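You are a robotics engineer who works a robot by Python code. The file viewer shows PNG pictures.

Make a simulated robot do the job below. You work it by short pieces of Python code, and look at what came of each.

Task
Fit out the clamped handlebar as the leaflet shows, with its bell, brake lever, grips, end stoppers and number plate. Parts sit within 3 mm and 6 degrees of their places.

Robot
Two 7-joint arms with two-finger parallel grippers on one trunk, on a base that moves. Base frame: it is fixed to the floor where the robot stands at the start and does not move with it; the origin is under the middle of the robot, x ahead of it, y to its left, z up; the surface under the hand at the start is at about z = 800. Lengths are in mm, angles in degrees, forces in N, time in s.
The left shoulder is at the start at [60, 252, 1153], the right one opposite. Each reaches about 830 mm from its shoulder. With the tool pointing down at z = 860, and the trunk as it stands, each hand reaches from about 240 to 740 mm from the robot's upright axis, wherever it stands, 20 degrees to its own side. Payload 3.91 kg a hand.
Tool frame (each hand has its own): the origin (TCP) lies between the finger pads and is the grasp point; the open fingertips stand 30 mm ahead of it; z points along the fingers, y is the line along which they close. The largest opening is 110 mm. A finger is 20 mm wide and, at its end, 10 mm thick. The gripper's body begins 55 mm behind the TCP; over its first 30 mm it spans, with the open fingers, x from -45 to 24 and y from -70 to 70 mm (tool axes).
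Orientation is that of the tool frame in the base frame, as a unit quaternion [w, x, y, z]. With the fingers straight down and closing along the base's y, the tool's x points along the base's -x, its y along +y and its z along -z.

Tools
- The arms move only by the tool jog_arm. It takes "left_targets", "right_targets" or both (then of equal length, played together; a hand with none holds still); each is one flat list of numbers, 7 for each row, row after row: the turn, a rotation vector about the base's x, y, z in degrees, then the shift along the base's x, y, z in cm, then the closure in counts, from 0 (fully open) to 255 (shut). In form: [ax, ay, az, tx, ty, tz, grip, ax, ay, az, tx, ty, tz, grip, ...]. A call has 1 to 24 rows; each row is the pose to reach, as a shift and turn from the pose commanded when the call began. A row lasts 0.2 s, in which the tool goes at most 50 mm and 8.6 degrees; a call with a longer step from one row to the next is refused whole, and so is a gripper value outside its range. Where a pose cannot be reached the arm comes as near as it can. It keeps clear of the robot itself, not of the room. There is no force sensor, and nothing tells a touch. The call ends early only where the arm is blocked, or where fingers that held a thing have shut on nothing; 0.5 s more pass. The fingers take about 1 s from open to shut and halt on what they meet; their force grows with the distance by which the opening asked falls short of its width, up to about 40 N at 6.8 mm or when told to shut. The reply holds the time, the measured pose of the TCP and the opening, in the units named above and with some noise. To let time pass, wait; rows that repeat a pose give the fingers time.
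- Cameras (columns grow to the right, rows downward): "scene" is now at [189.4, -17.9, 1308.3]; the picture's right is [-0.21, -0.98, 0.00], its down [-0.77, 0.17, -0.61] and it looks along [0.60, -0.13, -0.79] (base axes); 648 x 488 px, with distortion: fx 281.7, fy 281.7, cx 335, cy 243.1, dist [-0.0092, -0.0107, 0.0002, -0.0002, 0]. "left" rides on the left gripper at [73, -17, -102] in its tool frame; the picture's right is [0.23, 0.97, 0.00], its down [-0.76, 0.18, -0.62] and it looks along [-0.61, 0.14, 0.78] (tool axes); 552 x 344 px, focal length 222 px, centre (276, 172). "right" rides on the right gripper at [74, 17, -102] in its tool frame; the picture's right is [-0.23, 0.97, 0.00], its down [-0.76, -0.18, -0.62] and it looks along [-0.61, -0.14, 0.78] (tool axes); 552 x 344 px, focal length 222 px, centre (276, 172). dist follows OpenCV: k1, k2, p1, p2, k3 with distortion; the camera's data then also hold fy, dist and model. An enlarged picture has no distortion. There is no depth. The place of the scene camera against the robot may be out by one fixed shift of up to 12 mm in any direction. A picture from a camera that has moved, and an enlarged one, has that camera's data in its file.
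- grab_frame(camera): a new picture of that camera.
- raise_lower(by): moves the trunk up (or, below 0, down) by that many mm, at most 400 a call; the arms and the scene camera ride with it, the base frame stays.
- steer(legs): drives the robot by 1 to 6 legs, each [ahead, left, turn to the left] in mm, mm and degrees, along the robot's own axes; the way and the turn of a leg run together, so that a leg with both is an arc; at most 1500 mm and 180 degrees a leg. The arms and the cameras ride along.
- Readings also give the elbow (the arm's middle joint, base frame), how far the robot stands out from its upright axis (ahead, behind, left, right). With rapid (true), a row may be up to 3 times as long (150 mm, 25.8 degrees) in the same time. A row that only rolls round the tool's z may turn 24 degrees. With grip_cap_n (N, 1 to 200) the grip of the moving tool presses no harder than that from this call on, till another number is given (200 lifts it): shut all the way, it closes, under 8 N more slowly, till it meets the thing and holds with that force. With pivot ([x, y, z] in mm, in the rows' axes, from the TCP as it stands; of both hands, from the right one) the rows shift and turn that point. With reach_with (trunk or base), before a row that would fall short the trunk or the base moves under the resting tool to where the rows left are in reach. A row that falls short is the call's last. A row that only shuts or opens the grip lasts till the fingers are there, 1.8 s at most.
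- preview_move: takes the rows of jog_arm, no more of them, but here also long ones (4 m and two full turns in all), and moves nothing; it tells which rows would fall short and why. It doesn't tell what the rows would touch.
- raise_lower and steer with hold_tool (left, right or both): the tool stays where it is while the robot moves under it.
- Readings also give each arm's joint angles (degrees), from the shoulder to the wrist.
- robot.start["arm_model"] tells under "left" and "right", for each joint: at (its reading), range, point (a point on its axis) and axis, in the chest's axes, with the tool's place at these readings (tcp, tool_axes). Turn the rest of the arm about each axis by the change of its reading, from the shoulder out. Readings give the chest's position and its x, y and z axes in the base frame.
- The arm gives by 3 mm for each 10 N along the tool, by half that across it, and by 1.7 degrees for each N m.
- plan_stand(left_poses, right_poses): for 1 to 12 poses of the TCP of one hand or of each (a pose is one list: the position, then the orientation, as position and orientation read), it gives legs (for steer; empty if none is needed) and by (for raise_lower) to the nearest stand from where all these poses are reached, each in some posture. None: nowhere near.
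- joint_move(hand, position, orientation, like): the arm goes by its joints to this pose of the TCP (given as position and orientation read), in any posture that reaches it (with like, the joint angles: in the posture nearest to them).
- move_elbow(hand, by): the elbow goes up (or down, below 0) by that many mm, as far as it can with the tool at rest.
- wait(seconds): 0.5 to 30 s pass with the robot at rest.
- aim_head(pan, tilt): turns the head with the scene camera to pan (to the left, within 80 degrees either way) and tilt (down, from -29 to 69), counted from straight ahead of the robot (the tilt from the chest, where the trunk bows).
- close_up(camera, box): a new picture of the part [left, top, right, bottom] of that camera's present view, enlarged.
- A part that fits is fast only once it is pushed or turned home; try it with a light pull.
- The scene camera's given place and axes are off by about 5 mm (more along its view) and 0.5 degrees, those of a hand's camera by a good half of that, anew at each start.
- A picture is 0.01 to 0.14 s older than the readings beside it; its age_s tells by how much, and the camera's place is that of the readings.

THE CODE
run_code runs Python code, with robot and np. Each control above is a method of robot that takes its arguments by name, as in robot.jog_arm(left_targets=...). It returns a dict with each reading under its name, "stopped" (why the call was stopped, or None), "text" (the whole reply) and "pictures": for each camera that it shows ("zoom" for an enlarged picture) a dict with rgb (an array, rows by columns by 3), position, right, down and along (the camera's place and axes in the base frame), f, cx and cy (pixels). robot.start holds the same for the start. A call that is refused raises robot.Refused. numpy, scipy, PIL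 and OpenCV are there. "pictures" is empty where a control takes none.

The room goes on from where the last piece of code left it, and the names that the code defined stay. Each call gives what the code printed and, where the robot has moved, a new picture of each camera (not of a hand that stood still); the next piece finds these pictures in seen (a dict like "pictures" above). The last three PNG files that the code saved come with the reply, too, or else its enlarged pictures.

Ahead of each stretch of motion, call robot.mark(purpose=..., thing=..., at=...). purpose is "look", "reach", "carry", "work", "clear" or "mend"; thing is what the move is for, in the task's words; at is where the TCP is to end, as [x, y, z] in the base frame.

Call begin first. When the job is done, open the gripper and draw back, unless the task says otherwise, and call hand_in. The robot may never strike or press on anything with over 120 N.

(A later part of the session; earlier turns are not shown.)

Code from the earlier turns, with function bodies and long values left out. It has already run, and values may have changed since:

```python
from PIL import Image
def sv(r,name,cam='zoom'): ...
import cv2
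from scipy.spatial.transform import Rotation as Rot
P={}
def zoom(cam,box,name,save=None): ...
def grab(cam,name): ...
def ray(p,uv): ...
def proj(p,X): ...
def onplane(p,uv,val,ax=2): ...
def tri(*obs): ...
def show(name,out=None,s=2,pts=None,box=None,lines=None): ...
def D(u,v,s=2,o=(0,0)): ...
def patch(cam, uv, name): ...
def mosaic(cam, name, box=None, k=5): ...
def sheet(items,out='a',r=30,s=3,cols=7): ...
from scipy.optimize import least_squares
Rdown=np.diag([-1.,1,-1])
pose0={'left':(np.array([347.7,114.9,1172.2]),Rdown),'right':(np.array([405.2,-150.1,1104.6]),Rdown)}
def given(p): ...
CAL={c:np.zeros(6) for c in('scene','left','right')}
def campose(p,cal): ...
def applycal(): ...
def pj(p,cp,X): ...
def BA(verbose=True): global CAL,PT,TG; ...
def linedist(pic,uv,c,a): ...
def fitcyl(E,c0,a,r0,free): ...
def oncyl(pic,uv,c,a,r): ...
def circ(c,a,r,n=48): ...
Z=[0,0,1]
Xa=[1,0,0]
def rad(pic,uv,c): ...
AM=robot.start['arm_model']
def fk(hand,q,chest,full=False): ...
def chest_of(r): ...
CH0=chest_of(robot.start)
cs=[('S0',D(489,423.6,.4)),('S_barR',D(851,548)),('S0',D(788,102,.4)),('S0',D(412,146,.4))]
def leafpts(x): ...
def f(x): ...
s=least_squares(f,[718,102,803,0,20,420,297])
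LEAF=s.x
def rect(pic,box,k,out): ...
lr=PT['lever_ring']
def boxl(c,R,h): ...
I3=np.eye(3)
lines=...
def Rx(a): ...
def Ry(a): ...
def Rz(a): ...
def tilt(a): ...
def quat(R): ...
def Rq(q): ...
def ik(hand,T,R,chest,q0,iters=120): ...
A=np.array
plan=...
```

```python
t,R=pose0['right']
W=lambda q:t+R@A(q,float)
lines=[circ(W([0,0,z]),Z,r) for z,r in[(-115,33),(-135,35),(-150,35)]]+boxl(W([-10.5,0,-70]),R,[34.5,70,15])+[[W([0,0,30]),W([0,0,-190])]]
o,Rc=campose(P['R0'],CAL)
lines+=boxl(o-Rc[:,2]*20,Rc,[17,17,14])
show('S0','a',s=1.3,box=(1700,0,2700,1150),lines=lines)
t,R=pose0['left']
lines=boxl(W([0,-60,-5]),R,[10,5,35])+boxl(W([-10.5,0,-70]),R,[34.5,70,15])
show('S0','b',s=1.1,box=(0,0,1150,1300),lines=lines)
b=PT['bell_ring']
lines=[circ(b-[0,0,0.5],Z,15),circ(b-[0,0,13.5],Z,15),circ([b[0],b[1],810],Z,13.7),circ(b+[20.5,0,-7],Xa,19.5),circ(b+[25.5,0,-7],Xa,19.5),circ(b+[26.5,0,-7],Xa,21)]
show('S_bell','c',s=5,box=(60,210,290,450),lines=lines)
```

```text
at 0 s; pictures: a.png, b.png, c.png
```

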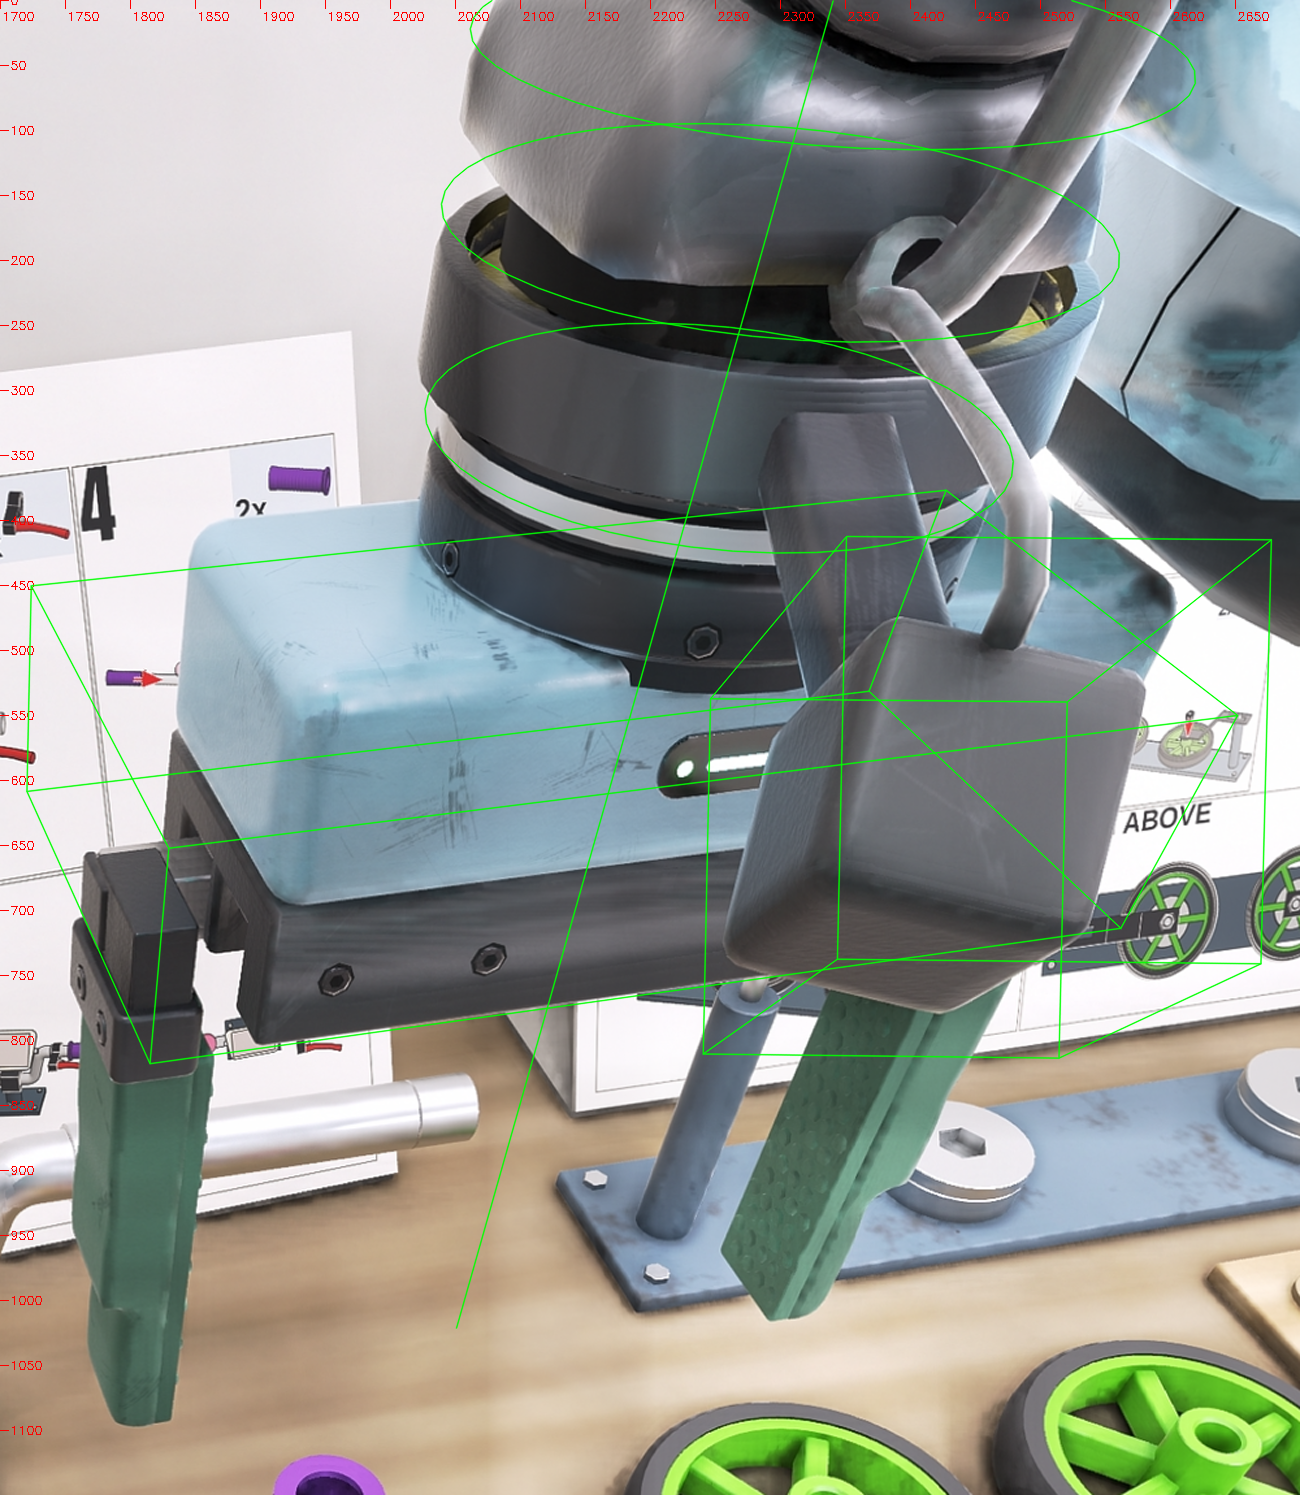

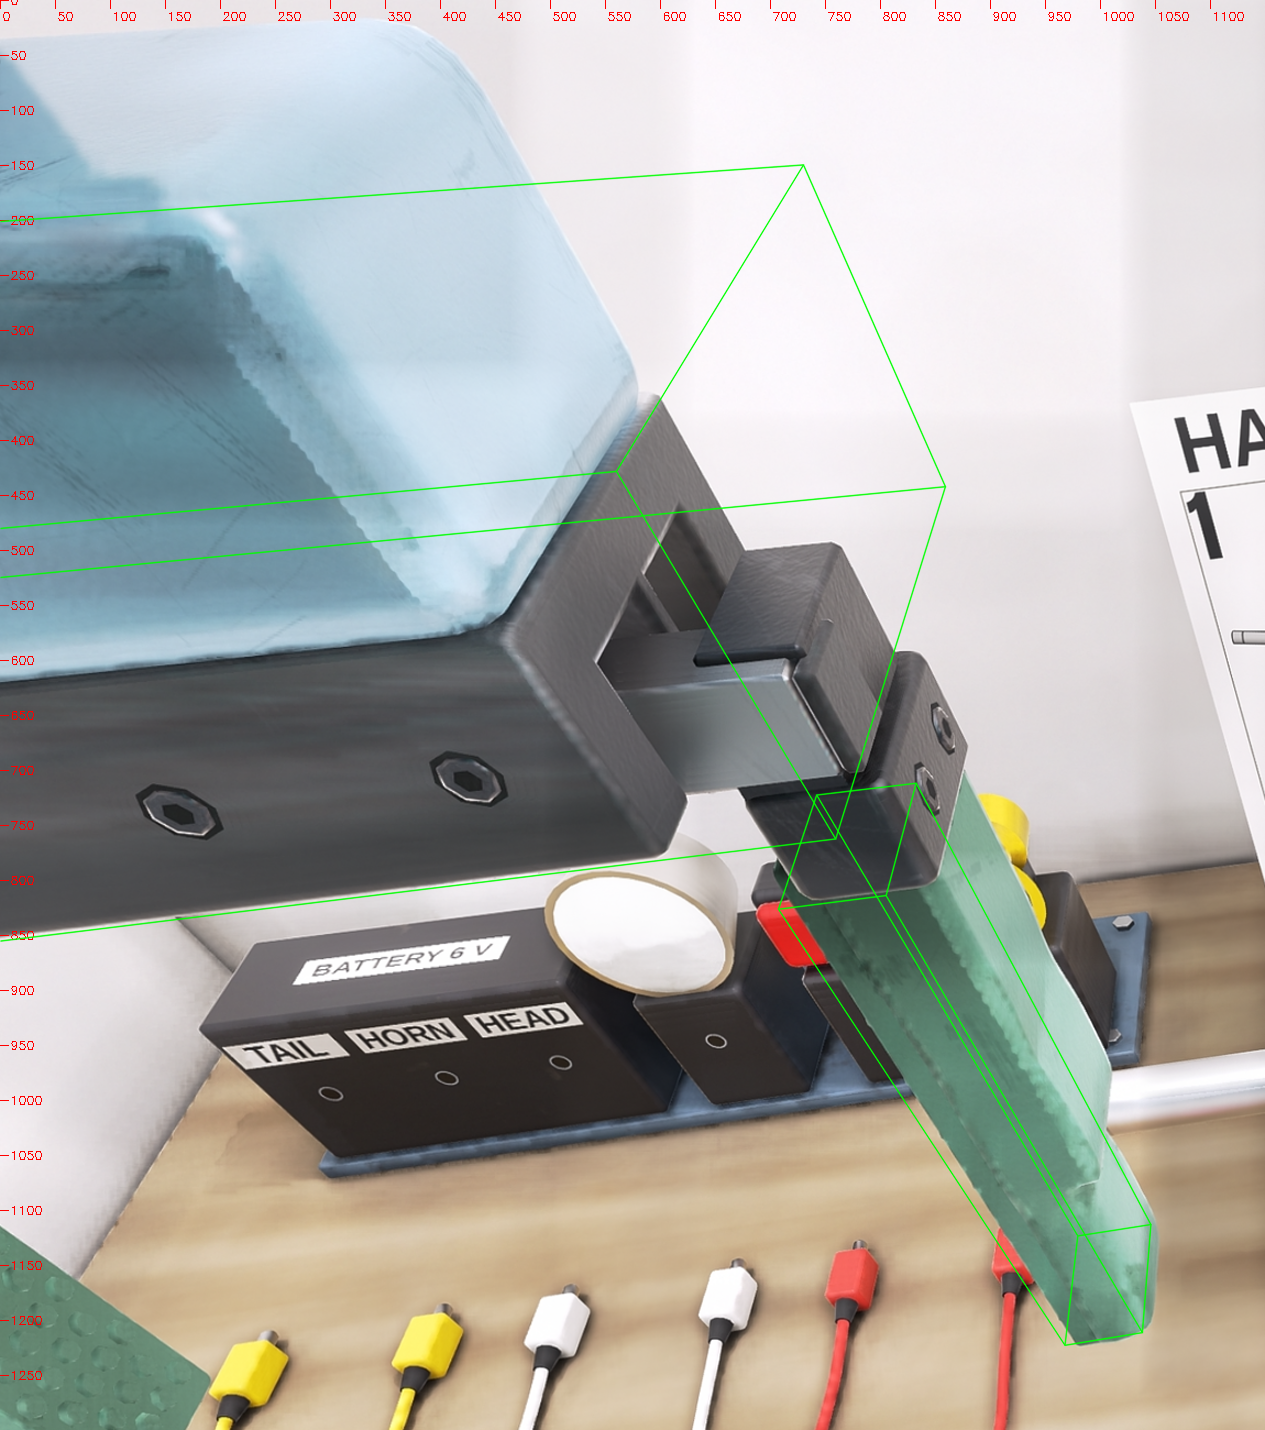

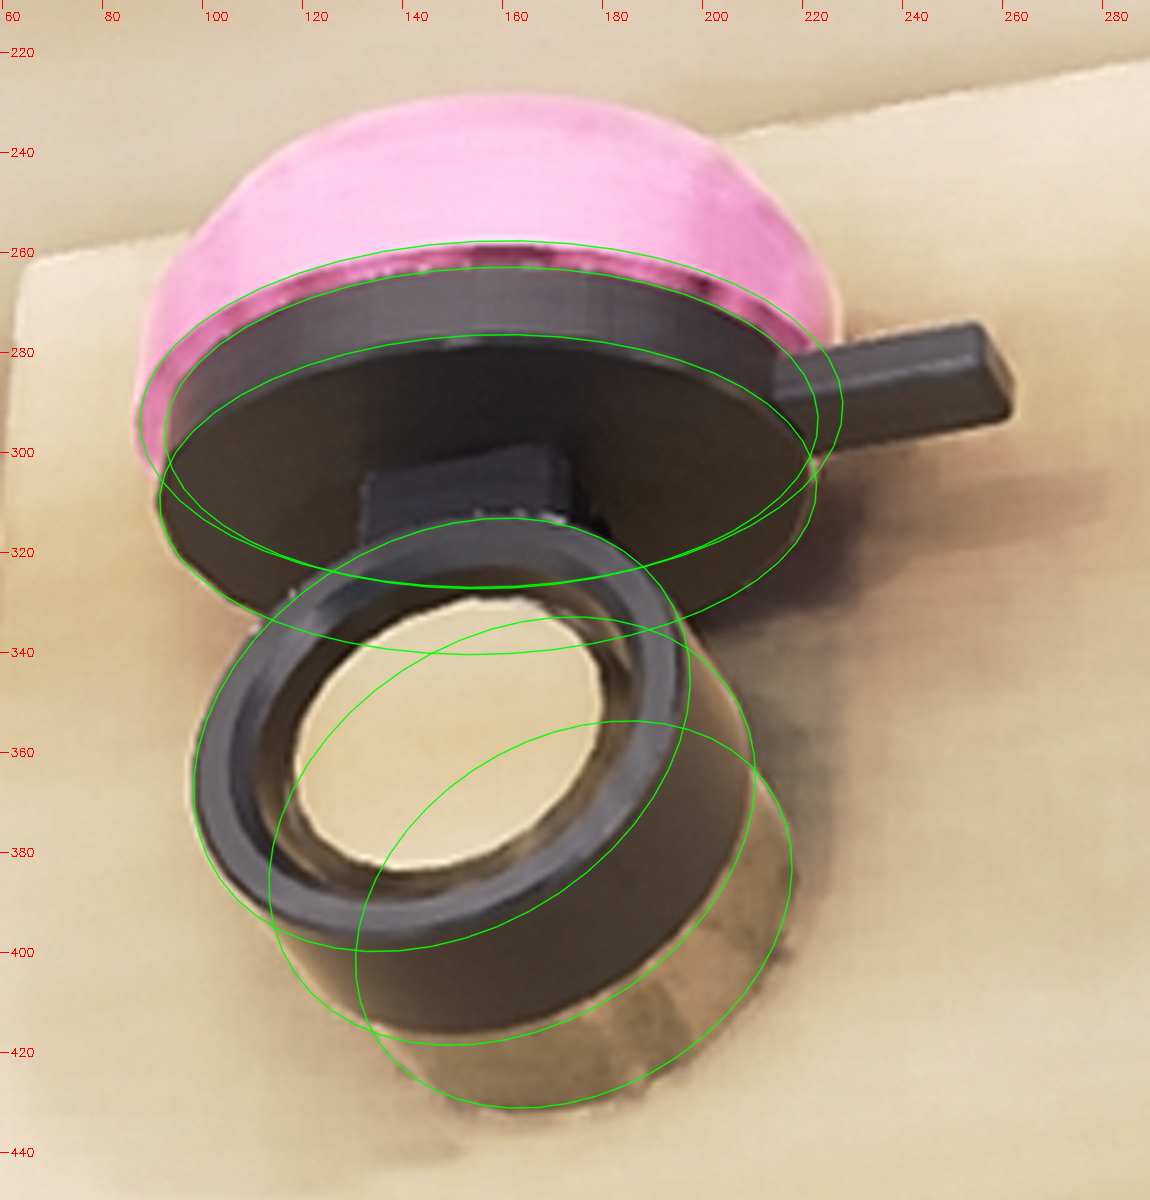

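```python
CMD={'left':[A([347.8,114.6,1172.3]),Rdown.copy(),0.],'right':[A([405.2,-150.1,1104.6]),Rdown.copy(),0.]}
LAST=robot.start; LOG=[]
def cnt(mm): return float(np.clip(255*(1-mm/110),0,255))
def row(h,T,R,g):
    T0,R0,_=CMD[h]; return [*np.degrees(Rot.from_matrix(R@R0.T).as_rotvec()),*((A(T)-T0)/10),g]
def flat(h,poses): return [round(float(v),4) for p in poses for v in row(h,*p)]
def prev(**kw):
    try: return robot.preview_move(**{h+'_targets':flat(h,p) for h,p in kw.items()})['text']
    except robot.Refused as e: return 'REFUSED '+str(e)
def dense(h,wps,v,w,blend):
    pts=[tuple(CMD[h])]+list(wps); Ts=[];Qs=[];Gs=[]
    for (T0,R0,g0),(T1,R1,g1) in zip(pts[:-1],pts[1:]):
        rv=Rot.from_matrix(R1@R0.T).as_rotvec()
        n=max(1,int(round(50*max(np.linalg.norm(A(T1)-T0)/v,np.degrees(np.linalg.norm(rv))/w,abs(g1-g0)/80))))
        s=np.arange(n)[:,None]/n
        Ts+=list(A(T0)+s*(A(T1)-A(T0))); Qs+=list((Rot.from_rotvec(s*rv)*Rot.from_matrix(R0)).as_quat()); Gs+=list(g0+s[:,0]*(g1-g0))
    Ts.append(A(T1,float));Qs.append(Rot.from_matrix(R1).as_quat());Gs.append(g1)
    for i in range(1,len(Qs)):
        if Qs[i]@Qs[i-1]<0: Qs[i]=-Qs[i]
    M=np.c_[Ts,Qs,Gs]; k=max(1,int(50*blend))
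    M=np.r_[[M[0]]*(k-1),M,[M[-1]]*(k-1)] if k>1 else M
    return np.stack([np.convolve(M[:,j],np.ones(k)/k,'valid') for j in range(8)],1)
def paths(v=40,w=8,blend=2,**kw):
    Ms={h:dense(h,wp,v,w,blend) for h,wp in kw.items()}
    n=max(int(np.ceil((len(M)-1)/50)) for M in Ms.values()); out={}
    for h,M in Ms.items():
        s=np.linspace(0,len(M)-1,n+1)[1:]; S=np.stack([np.interp(s,np.arange(len(M)),M[:,j]) for j in range(8)],1)
        out[h]=[(r[:3],Rot.from_quat(r[3:7]).as_matrix(),float(np.clip(r[7],0,255))) for r in S]
    return out
def report(r,hands=('left','right')):
    global LAST
    LAST=r; print('t',r['t'],'stopped:',r['stopped'],'chest',r['chest position'])
    for h in hands:
        T=A(r[h+'_position']);R=Rq(r[h+'_orientation']); Tf,Rf=fk(h,r[h+'_joint angles'],chest_of(r))
        print(h,'pos',T,'d',T-CMD[h][0],'dfk',Tf-CMD[h][0],'drot',np.degrees(Rot.from_matrix(R@CMD[h][1].T).as_rotvec()),'open',r[h+'_opening'],'q',A(r[h+'_joint angles']).round(0),'elb',A(r[h+'_elbow']).round(0))
    LOG.append(({k:v for k,v in r.items() if k!='pictures'},{h:(CMD[h][0].copy(),CMD[h][1].copy()) for h in CMD}))
def play(ps,**kw):
    r=robot.jog_arm(**{h+'_targets':flat(h,p) for h,p in ps.items()},**kw)
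    for h,p in ps.items(): CMD[h]=[A(p[-1][0],float),p[-1][1],p[-1][2]]
    report(r,ps.keys())
    if r['stopped']: print(r['text'])
    return r
def mark(purpose,thing,at): robot.mark(purpose=purpose,thing=thing,at=[round(float(v),1) for v in at])
BAR=A([642,-51.6,923.9])
Rbp=tilt(-37); bell_t=A([-5,0,25.]); bellC=A([481.4,154,829.2]); Tbp=bellC-Rbp@bell_t
Rbf=Rz(-90)@Ry(-90)@Rbp
Rlp=tilt(15)@Rz(180); Tlp=A([457,-267,868.]); Rlf=Rx(90)@Rlp
print(Tbp)
print(prev(left=[(Tbp+[10,0,70],Rbp,120),(Tbp,Rbp,120),(Tbp+[0,0,40],Rbp,120),(A([560,240,930]),Rz(-45)@Rdown,120),(A([642,215,936]),Rbf,120),(A([642,75,936]),Rbf,120)]))
print(prev(right=[(A([420,-210,1040]),tilt(7)@Rz(90),120),(Tlp+[-25,0,95],Rlp,120),(Tlp,Rlp,120),(Tlp+[0,0,40],Rlp,120),(A([593,-345,924]),Rlf,120),(A([593,-200,924]),Rlf,120)]))
ps=paths(w=8.5,left=[(Tbp+[10,0,70],Rbp,cnt(56))],right=[(A([418,-215,1040]),tilt(7)@Rz(90),cnt(80)),(Tlp+[-25,0,95],Rlp,cnt(50))])
print(len(ps['left']),prev(**ps))
```

```text
[492.45 154.   852.17]
every row is in reach
right hand would fall short: row 5, 6 (row 5: joint 3, 5 at its end (1 is at the shoulder); short by 82.0 mm and 168.0 degrees; another posture of the arm reaches the last pose; with reach_with the robot looks for a place from which the rows are in reach)
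24 every row is in reach
at 0 s; pictures: scene
```

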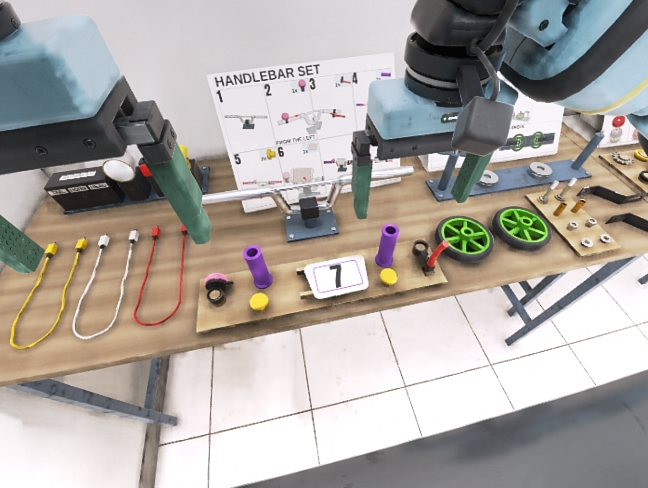

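```python
def flat(h,poses):
    out=[];pr=np.zeros(3)
    for p in poses:
        r=A(row(h,*p)); n=np.linalg.norm(r[:3])
        if n>120:
            alt=r[:3]*(1-360/n)
            if np.linalg.norm(alt-pr)<np.linalg.norm(r[:3]-pr): r[:3]=alt
        pr=r[:3]; out+=[round(float(v),4) for v in r]
    return out
seq=[(A([420,-210,1040]),tilt(7)@Rz(90),120),(Tlp+[-25,0,95],Rlp,120),(Tlp,Rlp,120),(Tlp+[0,0,40],Rlp,120)]
for s in(.2,.4,.6,.8,1): seq.append(((1-s)*(Tlp+[0,0,60])+s*A([593,-345,924]),Rx(90*s)@Rlp,120))
seq.append((A([593,-200,924]),Rlf,120))
print(prev(right=seq))
q=robot.start['right_joint angles']
for T,R,g in seq:
    q,e,er,el=ik('right',T,R,CH0,q); print(q.round(0),round(e,1),round(er,1),el.round(0))
```

```text
every row is in reach
[131.  52. -94. 125. -84.  89. -17.] 0.0 0.0 [ 280. -495. 1215.]
[ 115.   64.  -91.  130. -105.   83.   68.] 0.0 0.0 [ 233. -537. 1153.]
[ 100.   60.  -91.  122. -118.   75.   66.] 0.0 0.0 [ 245. -524. 1102.]
[ 106.   61.  -91.  124. -113.   78.   66.] 0.0 0.0 [ 245. -527. 1124.]
[ 98.  68. -79. 116. -98.  65.  50.] 0.0 0.0 [ 208. -548. 1114.]
[ 88.  70. -71. 105. -77.  55.  31.] 0.0 0.0 [ 192. -553. 1099.]
[ 80.  67. -64.  90. -52.  54.   9.] 0.0 0.0 [ 195. -546. 1075.]
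[ 75.  60. -59.  73. -32.  63.  -7.] 0.0 0.0 [ 215. -526. 1043.]
[ 76.  49. -59.  51. -15.  78. -16.] 0.0 0.0 [ 252. -487. 1017.]
[ 73.  45. -60.  72. -18.  54. -14.] 0.0 0.0 [ 256. -470.  995.]
at 0 s; pictures: scene
```

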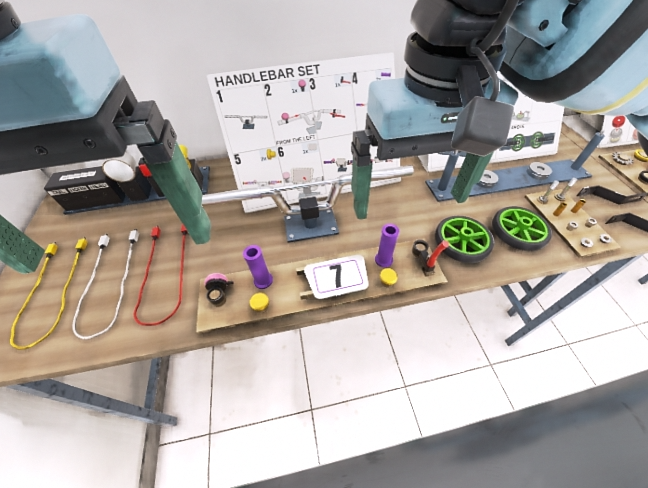

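```python
ps=paths(w=8.5,left=[(Tbp+[10,0,70],Rbp,cnt(56))],right=[(A([418,-215,1040]),tilt(7)@Rz(90),cnt(80)),(Tlp+[-25,0,95],Rlp,cnt(50))])
print(prev(**ps))
mark('reach','bell and brake lever',Tbp+[10,0,70])
r=play(ps)
print(r['text']); print({k:{kk:vv for kk,vv in v.items() if kk!='rgb'} for k,v in r['pictures'].items()})
```

```text
every row is in reach
t 5.3 stopped: None chest [42.0, 0.7, 1162.8]
left pos [502.  153.9 921. ] d [-0.45 -0.1  -1.17] dfk [-0.19  0.14 -0.83] drot [-0.04  0.34 -0.11] open 55.8 q [ 110.   21.  -96.   65.  115. -108.   46.] elb [ 379.  342. 1122.]
right pos [ 431.7 -266.8  961.8] d [-0.3  0.2 -1.2] dfk [ 0.32  0.17 -0.92] drot [ 0.26  0.18 -0.2 ] open 50.0 q [ 110.   64.  -85.  130. -106.   85.   67.] elb [ 228. -538. 1140.]
t: 5.3
left_position: [502.0, 153.9, 921.0]
left_orientation: [-0.32, 0.001, 0.947, 0.0]
left_opening: 55.8
left_joint angles: [109.9, 21.1, -96.0, 65.1, 115.3, -107.5, 46.3]
left_elbow: [379.1, 342.4, 1122.3]
right_position: [431.7, -266.8, 961.8]
right_orientation: [-0.002, 0.992, -0.002, 0.129]
right_opening: 50.0
right_joint angles: [109.5, 63.8, -85.3, 130.3, -105.6, 85.3, 67.0]
right_elbow: [228.5, -537.8, 1140.0]
left joints allow a turn about the tool's z of: [220.0, -140.0]
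right joints allow a turn about the tool's z of: [100.0, -240.0]
trunk travel left (down, up): [-415.0, 99.0]
robot x, y, heading: [-1.6, -0.7, -0.1]
stands out: [681.0, 284.0, 416.0, 602.0]
chest position: [42.0, 0.7, 1162.8]
chest axes: [[0.9054, 0.0001, -0.4245], [0.0, 1.0, 0.0001], [0.4245, -0.0001, 0.9054]]
head pan, tilt: [-12.3, 52.1]
{}
at 5 s; pictures: scene, right, left
```

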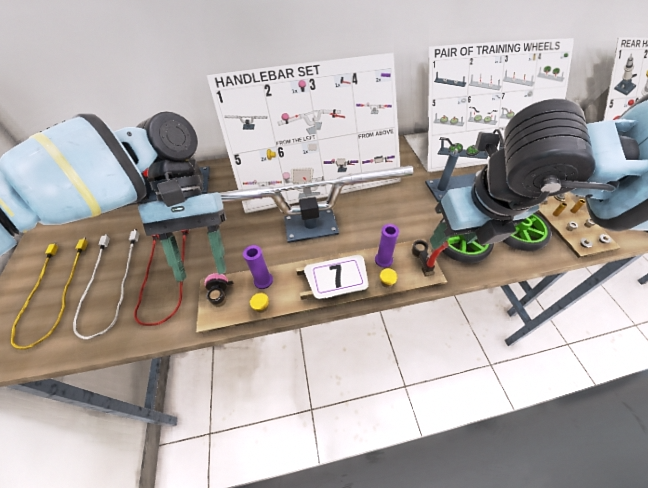

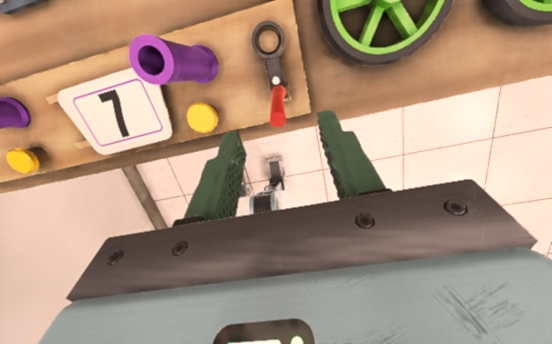

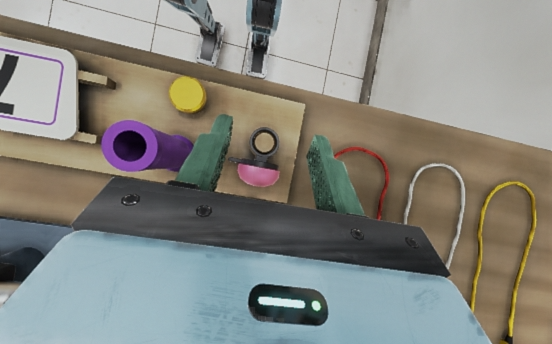

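```python
def curtool():
    out={}
    for h in CMD:
        Tf,Rf=fk(h,LAST[h+'_joint angles'],chest_of(LAST)); T=A(LAST[h+'_position']);R=Rq(LAST[h+'_orientation'])
        out[h]=((T+Tf)/2,Rot.from_matrix([R,Rf]).mean().as_matrix())
    return out
def snap(cam,name,box=None,k=5):
    p=mosaic(cam,name,box,k); P.pop(name+'_raw',None); p['tool']=curtool(); given(p); applycal(); return p
snap('scene','S1',[120,40,560,345],6); snap('left','L1',[0,0,440,215],4); snap('right','R1',[0,0,440,200],4)
for a,b in(('S0','S1'),):
    print(given(P[a]),given(P[b]))
for n in('L0','L1','R0','R1'):
    p=P[n]; t,R=p['tool'][p['cam']]; o,Rc=given(p); print(n,R.T@(o-t),np.degrees(Rot.from_matrix(R.T@Rc).as_rotvec()))
rect('S1',[0,0,LEAF[5],LEAF[6]],3.3,'a'); show('L1','b',s=0.8); show('R1','c',s=0.8)
```

```text
(array([ 189.4,  -17.9, 1308.3]), array([[-0.21, -0.77,  0.6 ],
       [-0.98,  0.17, -0.13],
       [ 0.  , -0.61, -0.79]])) (array([ 189. ,  -18.1, 1309.4]), array([[-0.21, -0.77,  0.6 ],
       [-0.98,  0.17, -0.13],
       [-0.  , -0.61, -0.79]]))
L0 [  72.7  -17.8 -101.9] [-32.53 -25.73  73.74]
L1 [  72.68  -15.52 -102.67] [-32.48 -25.93  73.69]
R0 [  73.8   16.2 -102.9] [-27.46 -34.64  98.72]
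R1 [  73.34   17.04 -104.06] [-27.34 -34.52  98.79]
at 5 s; pictures: a.png, b.png, c.png
```

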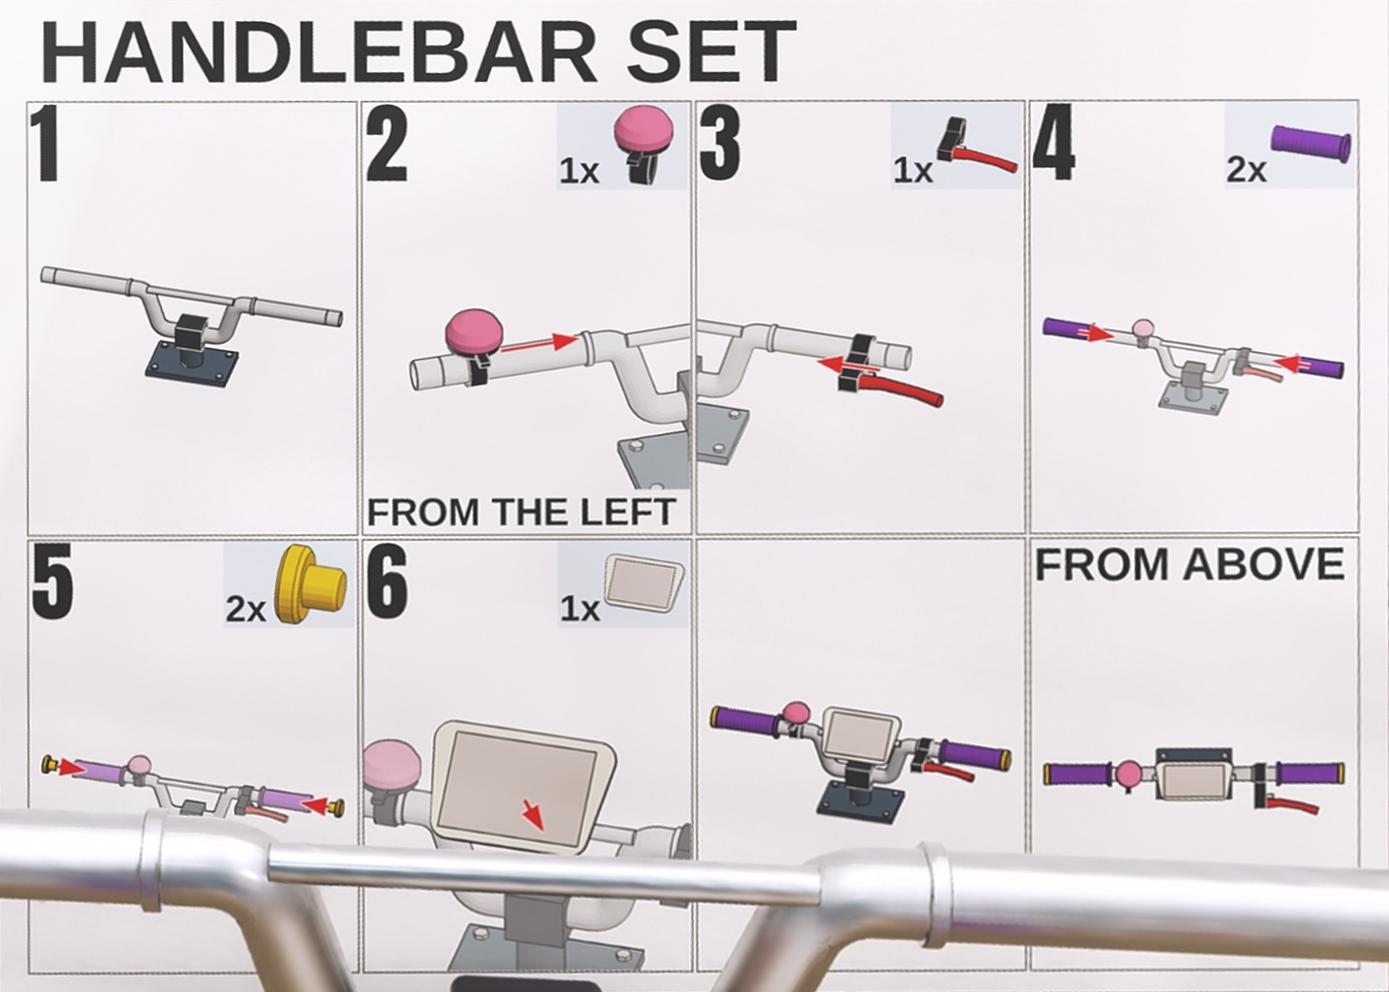

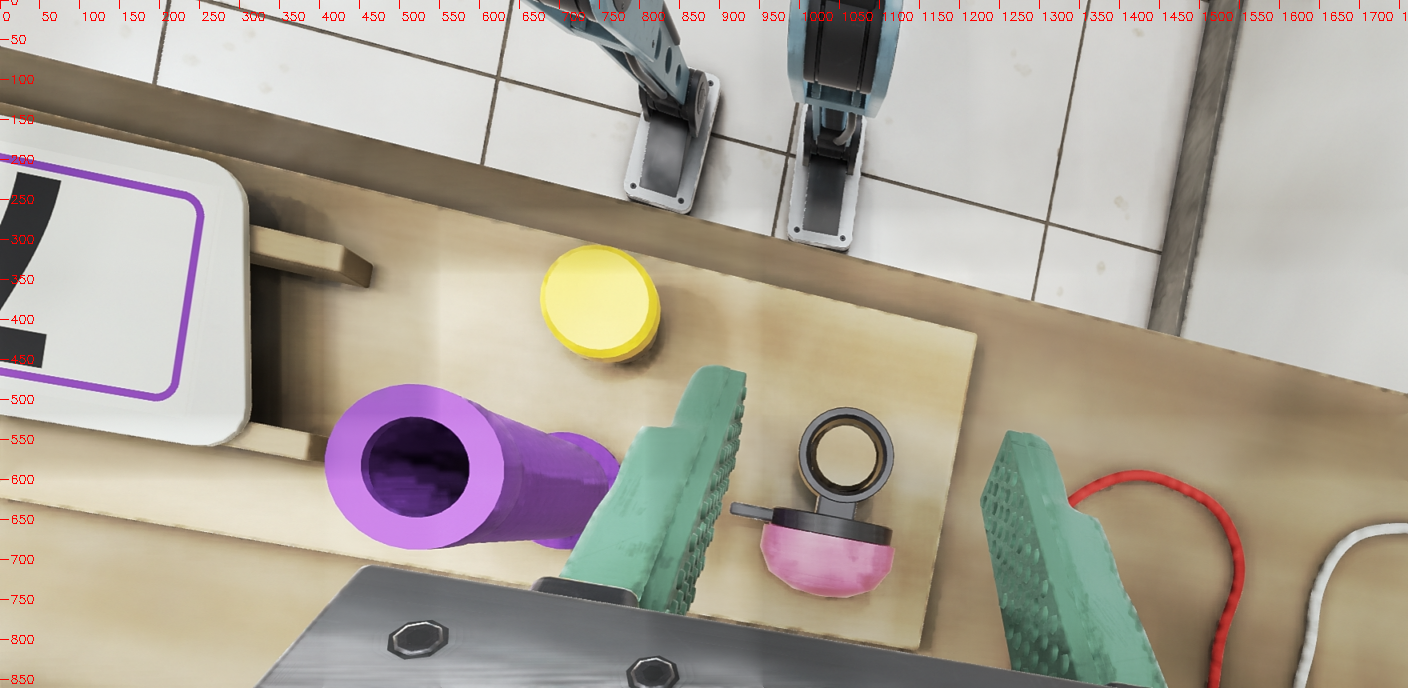

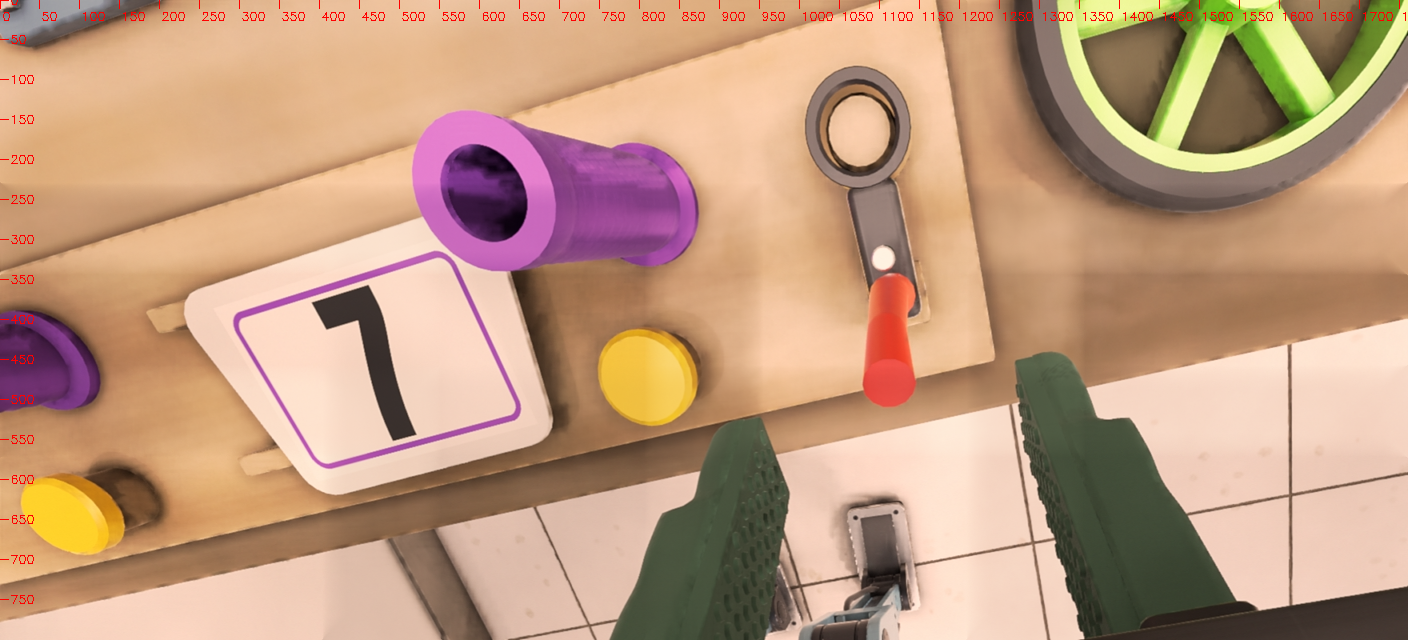

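```python
from scipy.ndimage import map_coordinates, gaussian_filter
def smooth(p):
    if 'sm' not in p: p['sm']=cv2.GaussianBlur(p['rgb'].astype(np.float32),(0,0),0.9)
    return p['sm']
def edges(pic,uv,nr,rng):
    im=smooth(P[pic]); s=np.arange(-rng-1,rng+1.01,0.25)
    pts=(uv[:,None,:]+s[None,:,None]*nr[:,None,:]).astype(np.float32)
    v=cv2.remap(im,pts[...,0],pts[...,1],cv2.INTER_LINEAR,borderMode=cv2.BORDER_REPLICATE)
    g=np.linalg.norm(v[:,8:]-v[:,:-8],axis=2); ss=s[4:-4]; i=(g*np.exp(-0.5*(ss/rng/1.0)**2)).argmax(1)
    return uv+ss[i][:,None]*nr, g[np.arange(len(g)),i]
def fitcirc(pic,c,a,r,rng=(8,4,3,2)):
    c=A(c,float)
    for R_ in rng:
        X=circ(c,a,r,72); uv=proj(pic,X); tg=np.gradient(uv,axis=0); nr=np.c_[tg[:,1],-tg[:,0]]; nr/=np.linalg.norm(nr,axis=1)[:,None]
        e,g=edges(pic,uv,nr,R_); w=np.clip(g/np.percentile(g,60),0,1)
        s=least_squares(lambda x:w*((proj(pic,circ(x,a,r,72))-e)*nr).sum(1),c,loss='cauchy',f_scale=max(0.6,R_/4)); c=s.x
    return c,tuple(proj(pic,c)),float(np.median(np.abs(s.fun)))
RAD={'gripL_top':9.65,'gripR_top':9.65,'bell_peg':9.4,'bell_ring':14.8,'lever_ring':15.7,'stopL_top':14.5,'stopR_top':14.5,'lever_pin':3}
new=[]
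for pic,labs in(('L1',['gripL_top','bell_peg','bell_ring','stopL_top','7a','7b','7d']),('R1',['gripR_top','lever_ring','lever_pin','lever_tip','stopR_top','stopL_top','7a','7b','7c','7d']),('S1',['gripL_top','gripR_top','7a','7b','7c','7d','bNL','bNR','bFL','bFR','w1','w2','leafBL','bell_peg','lever_pin'])):
    for l in labs: new.append([l,pic,tuple(proj(pic,PT[l]))])
for h in('left',):
    t,R=P['S1']['tool'][h]
    for l,y in(('s-2',-TG[2]),('s-1',-TG[1]),('s+1',TG[1]),('s+2',TG[2])): new.append([l,'S1',tuple(proj('S1',t+R@[TG[0],y,TG[3]]))])
sheet(new[:17],'a',r=75,s=2,cols=5); sheet(new[17:],'b',r=40,s=3,cols=5)
```

```text
at 5 s; pictures: a.png, b.png
```

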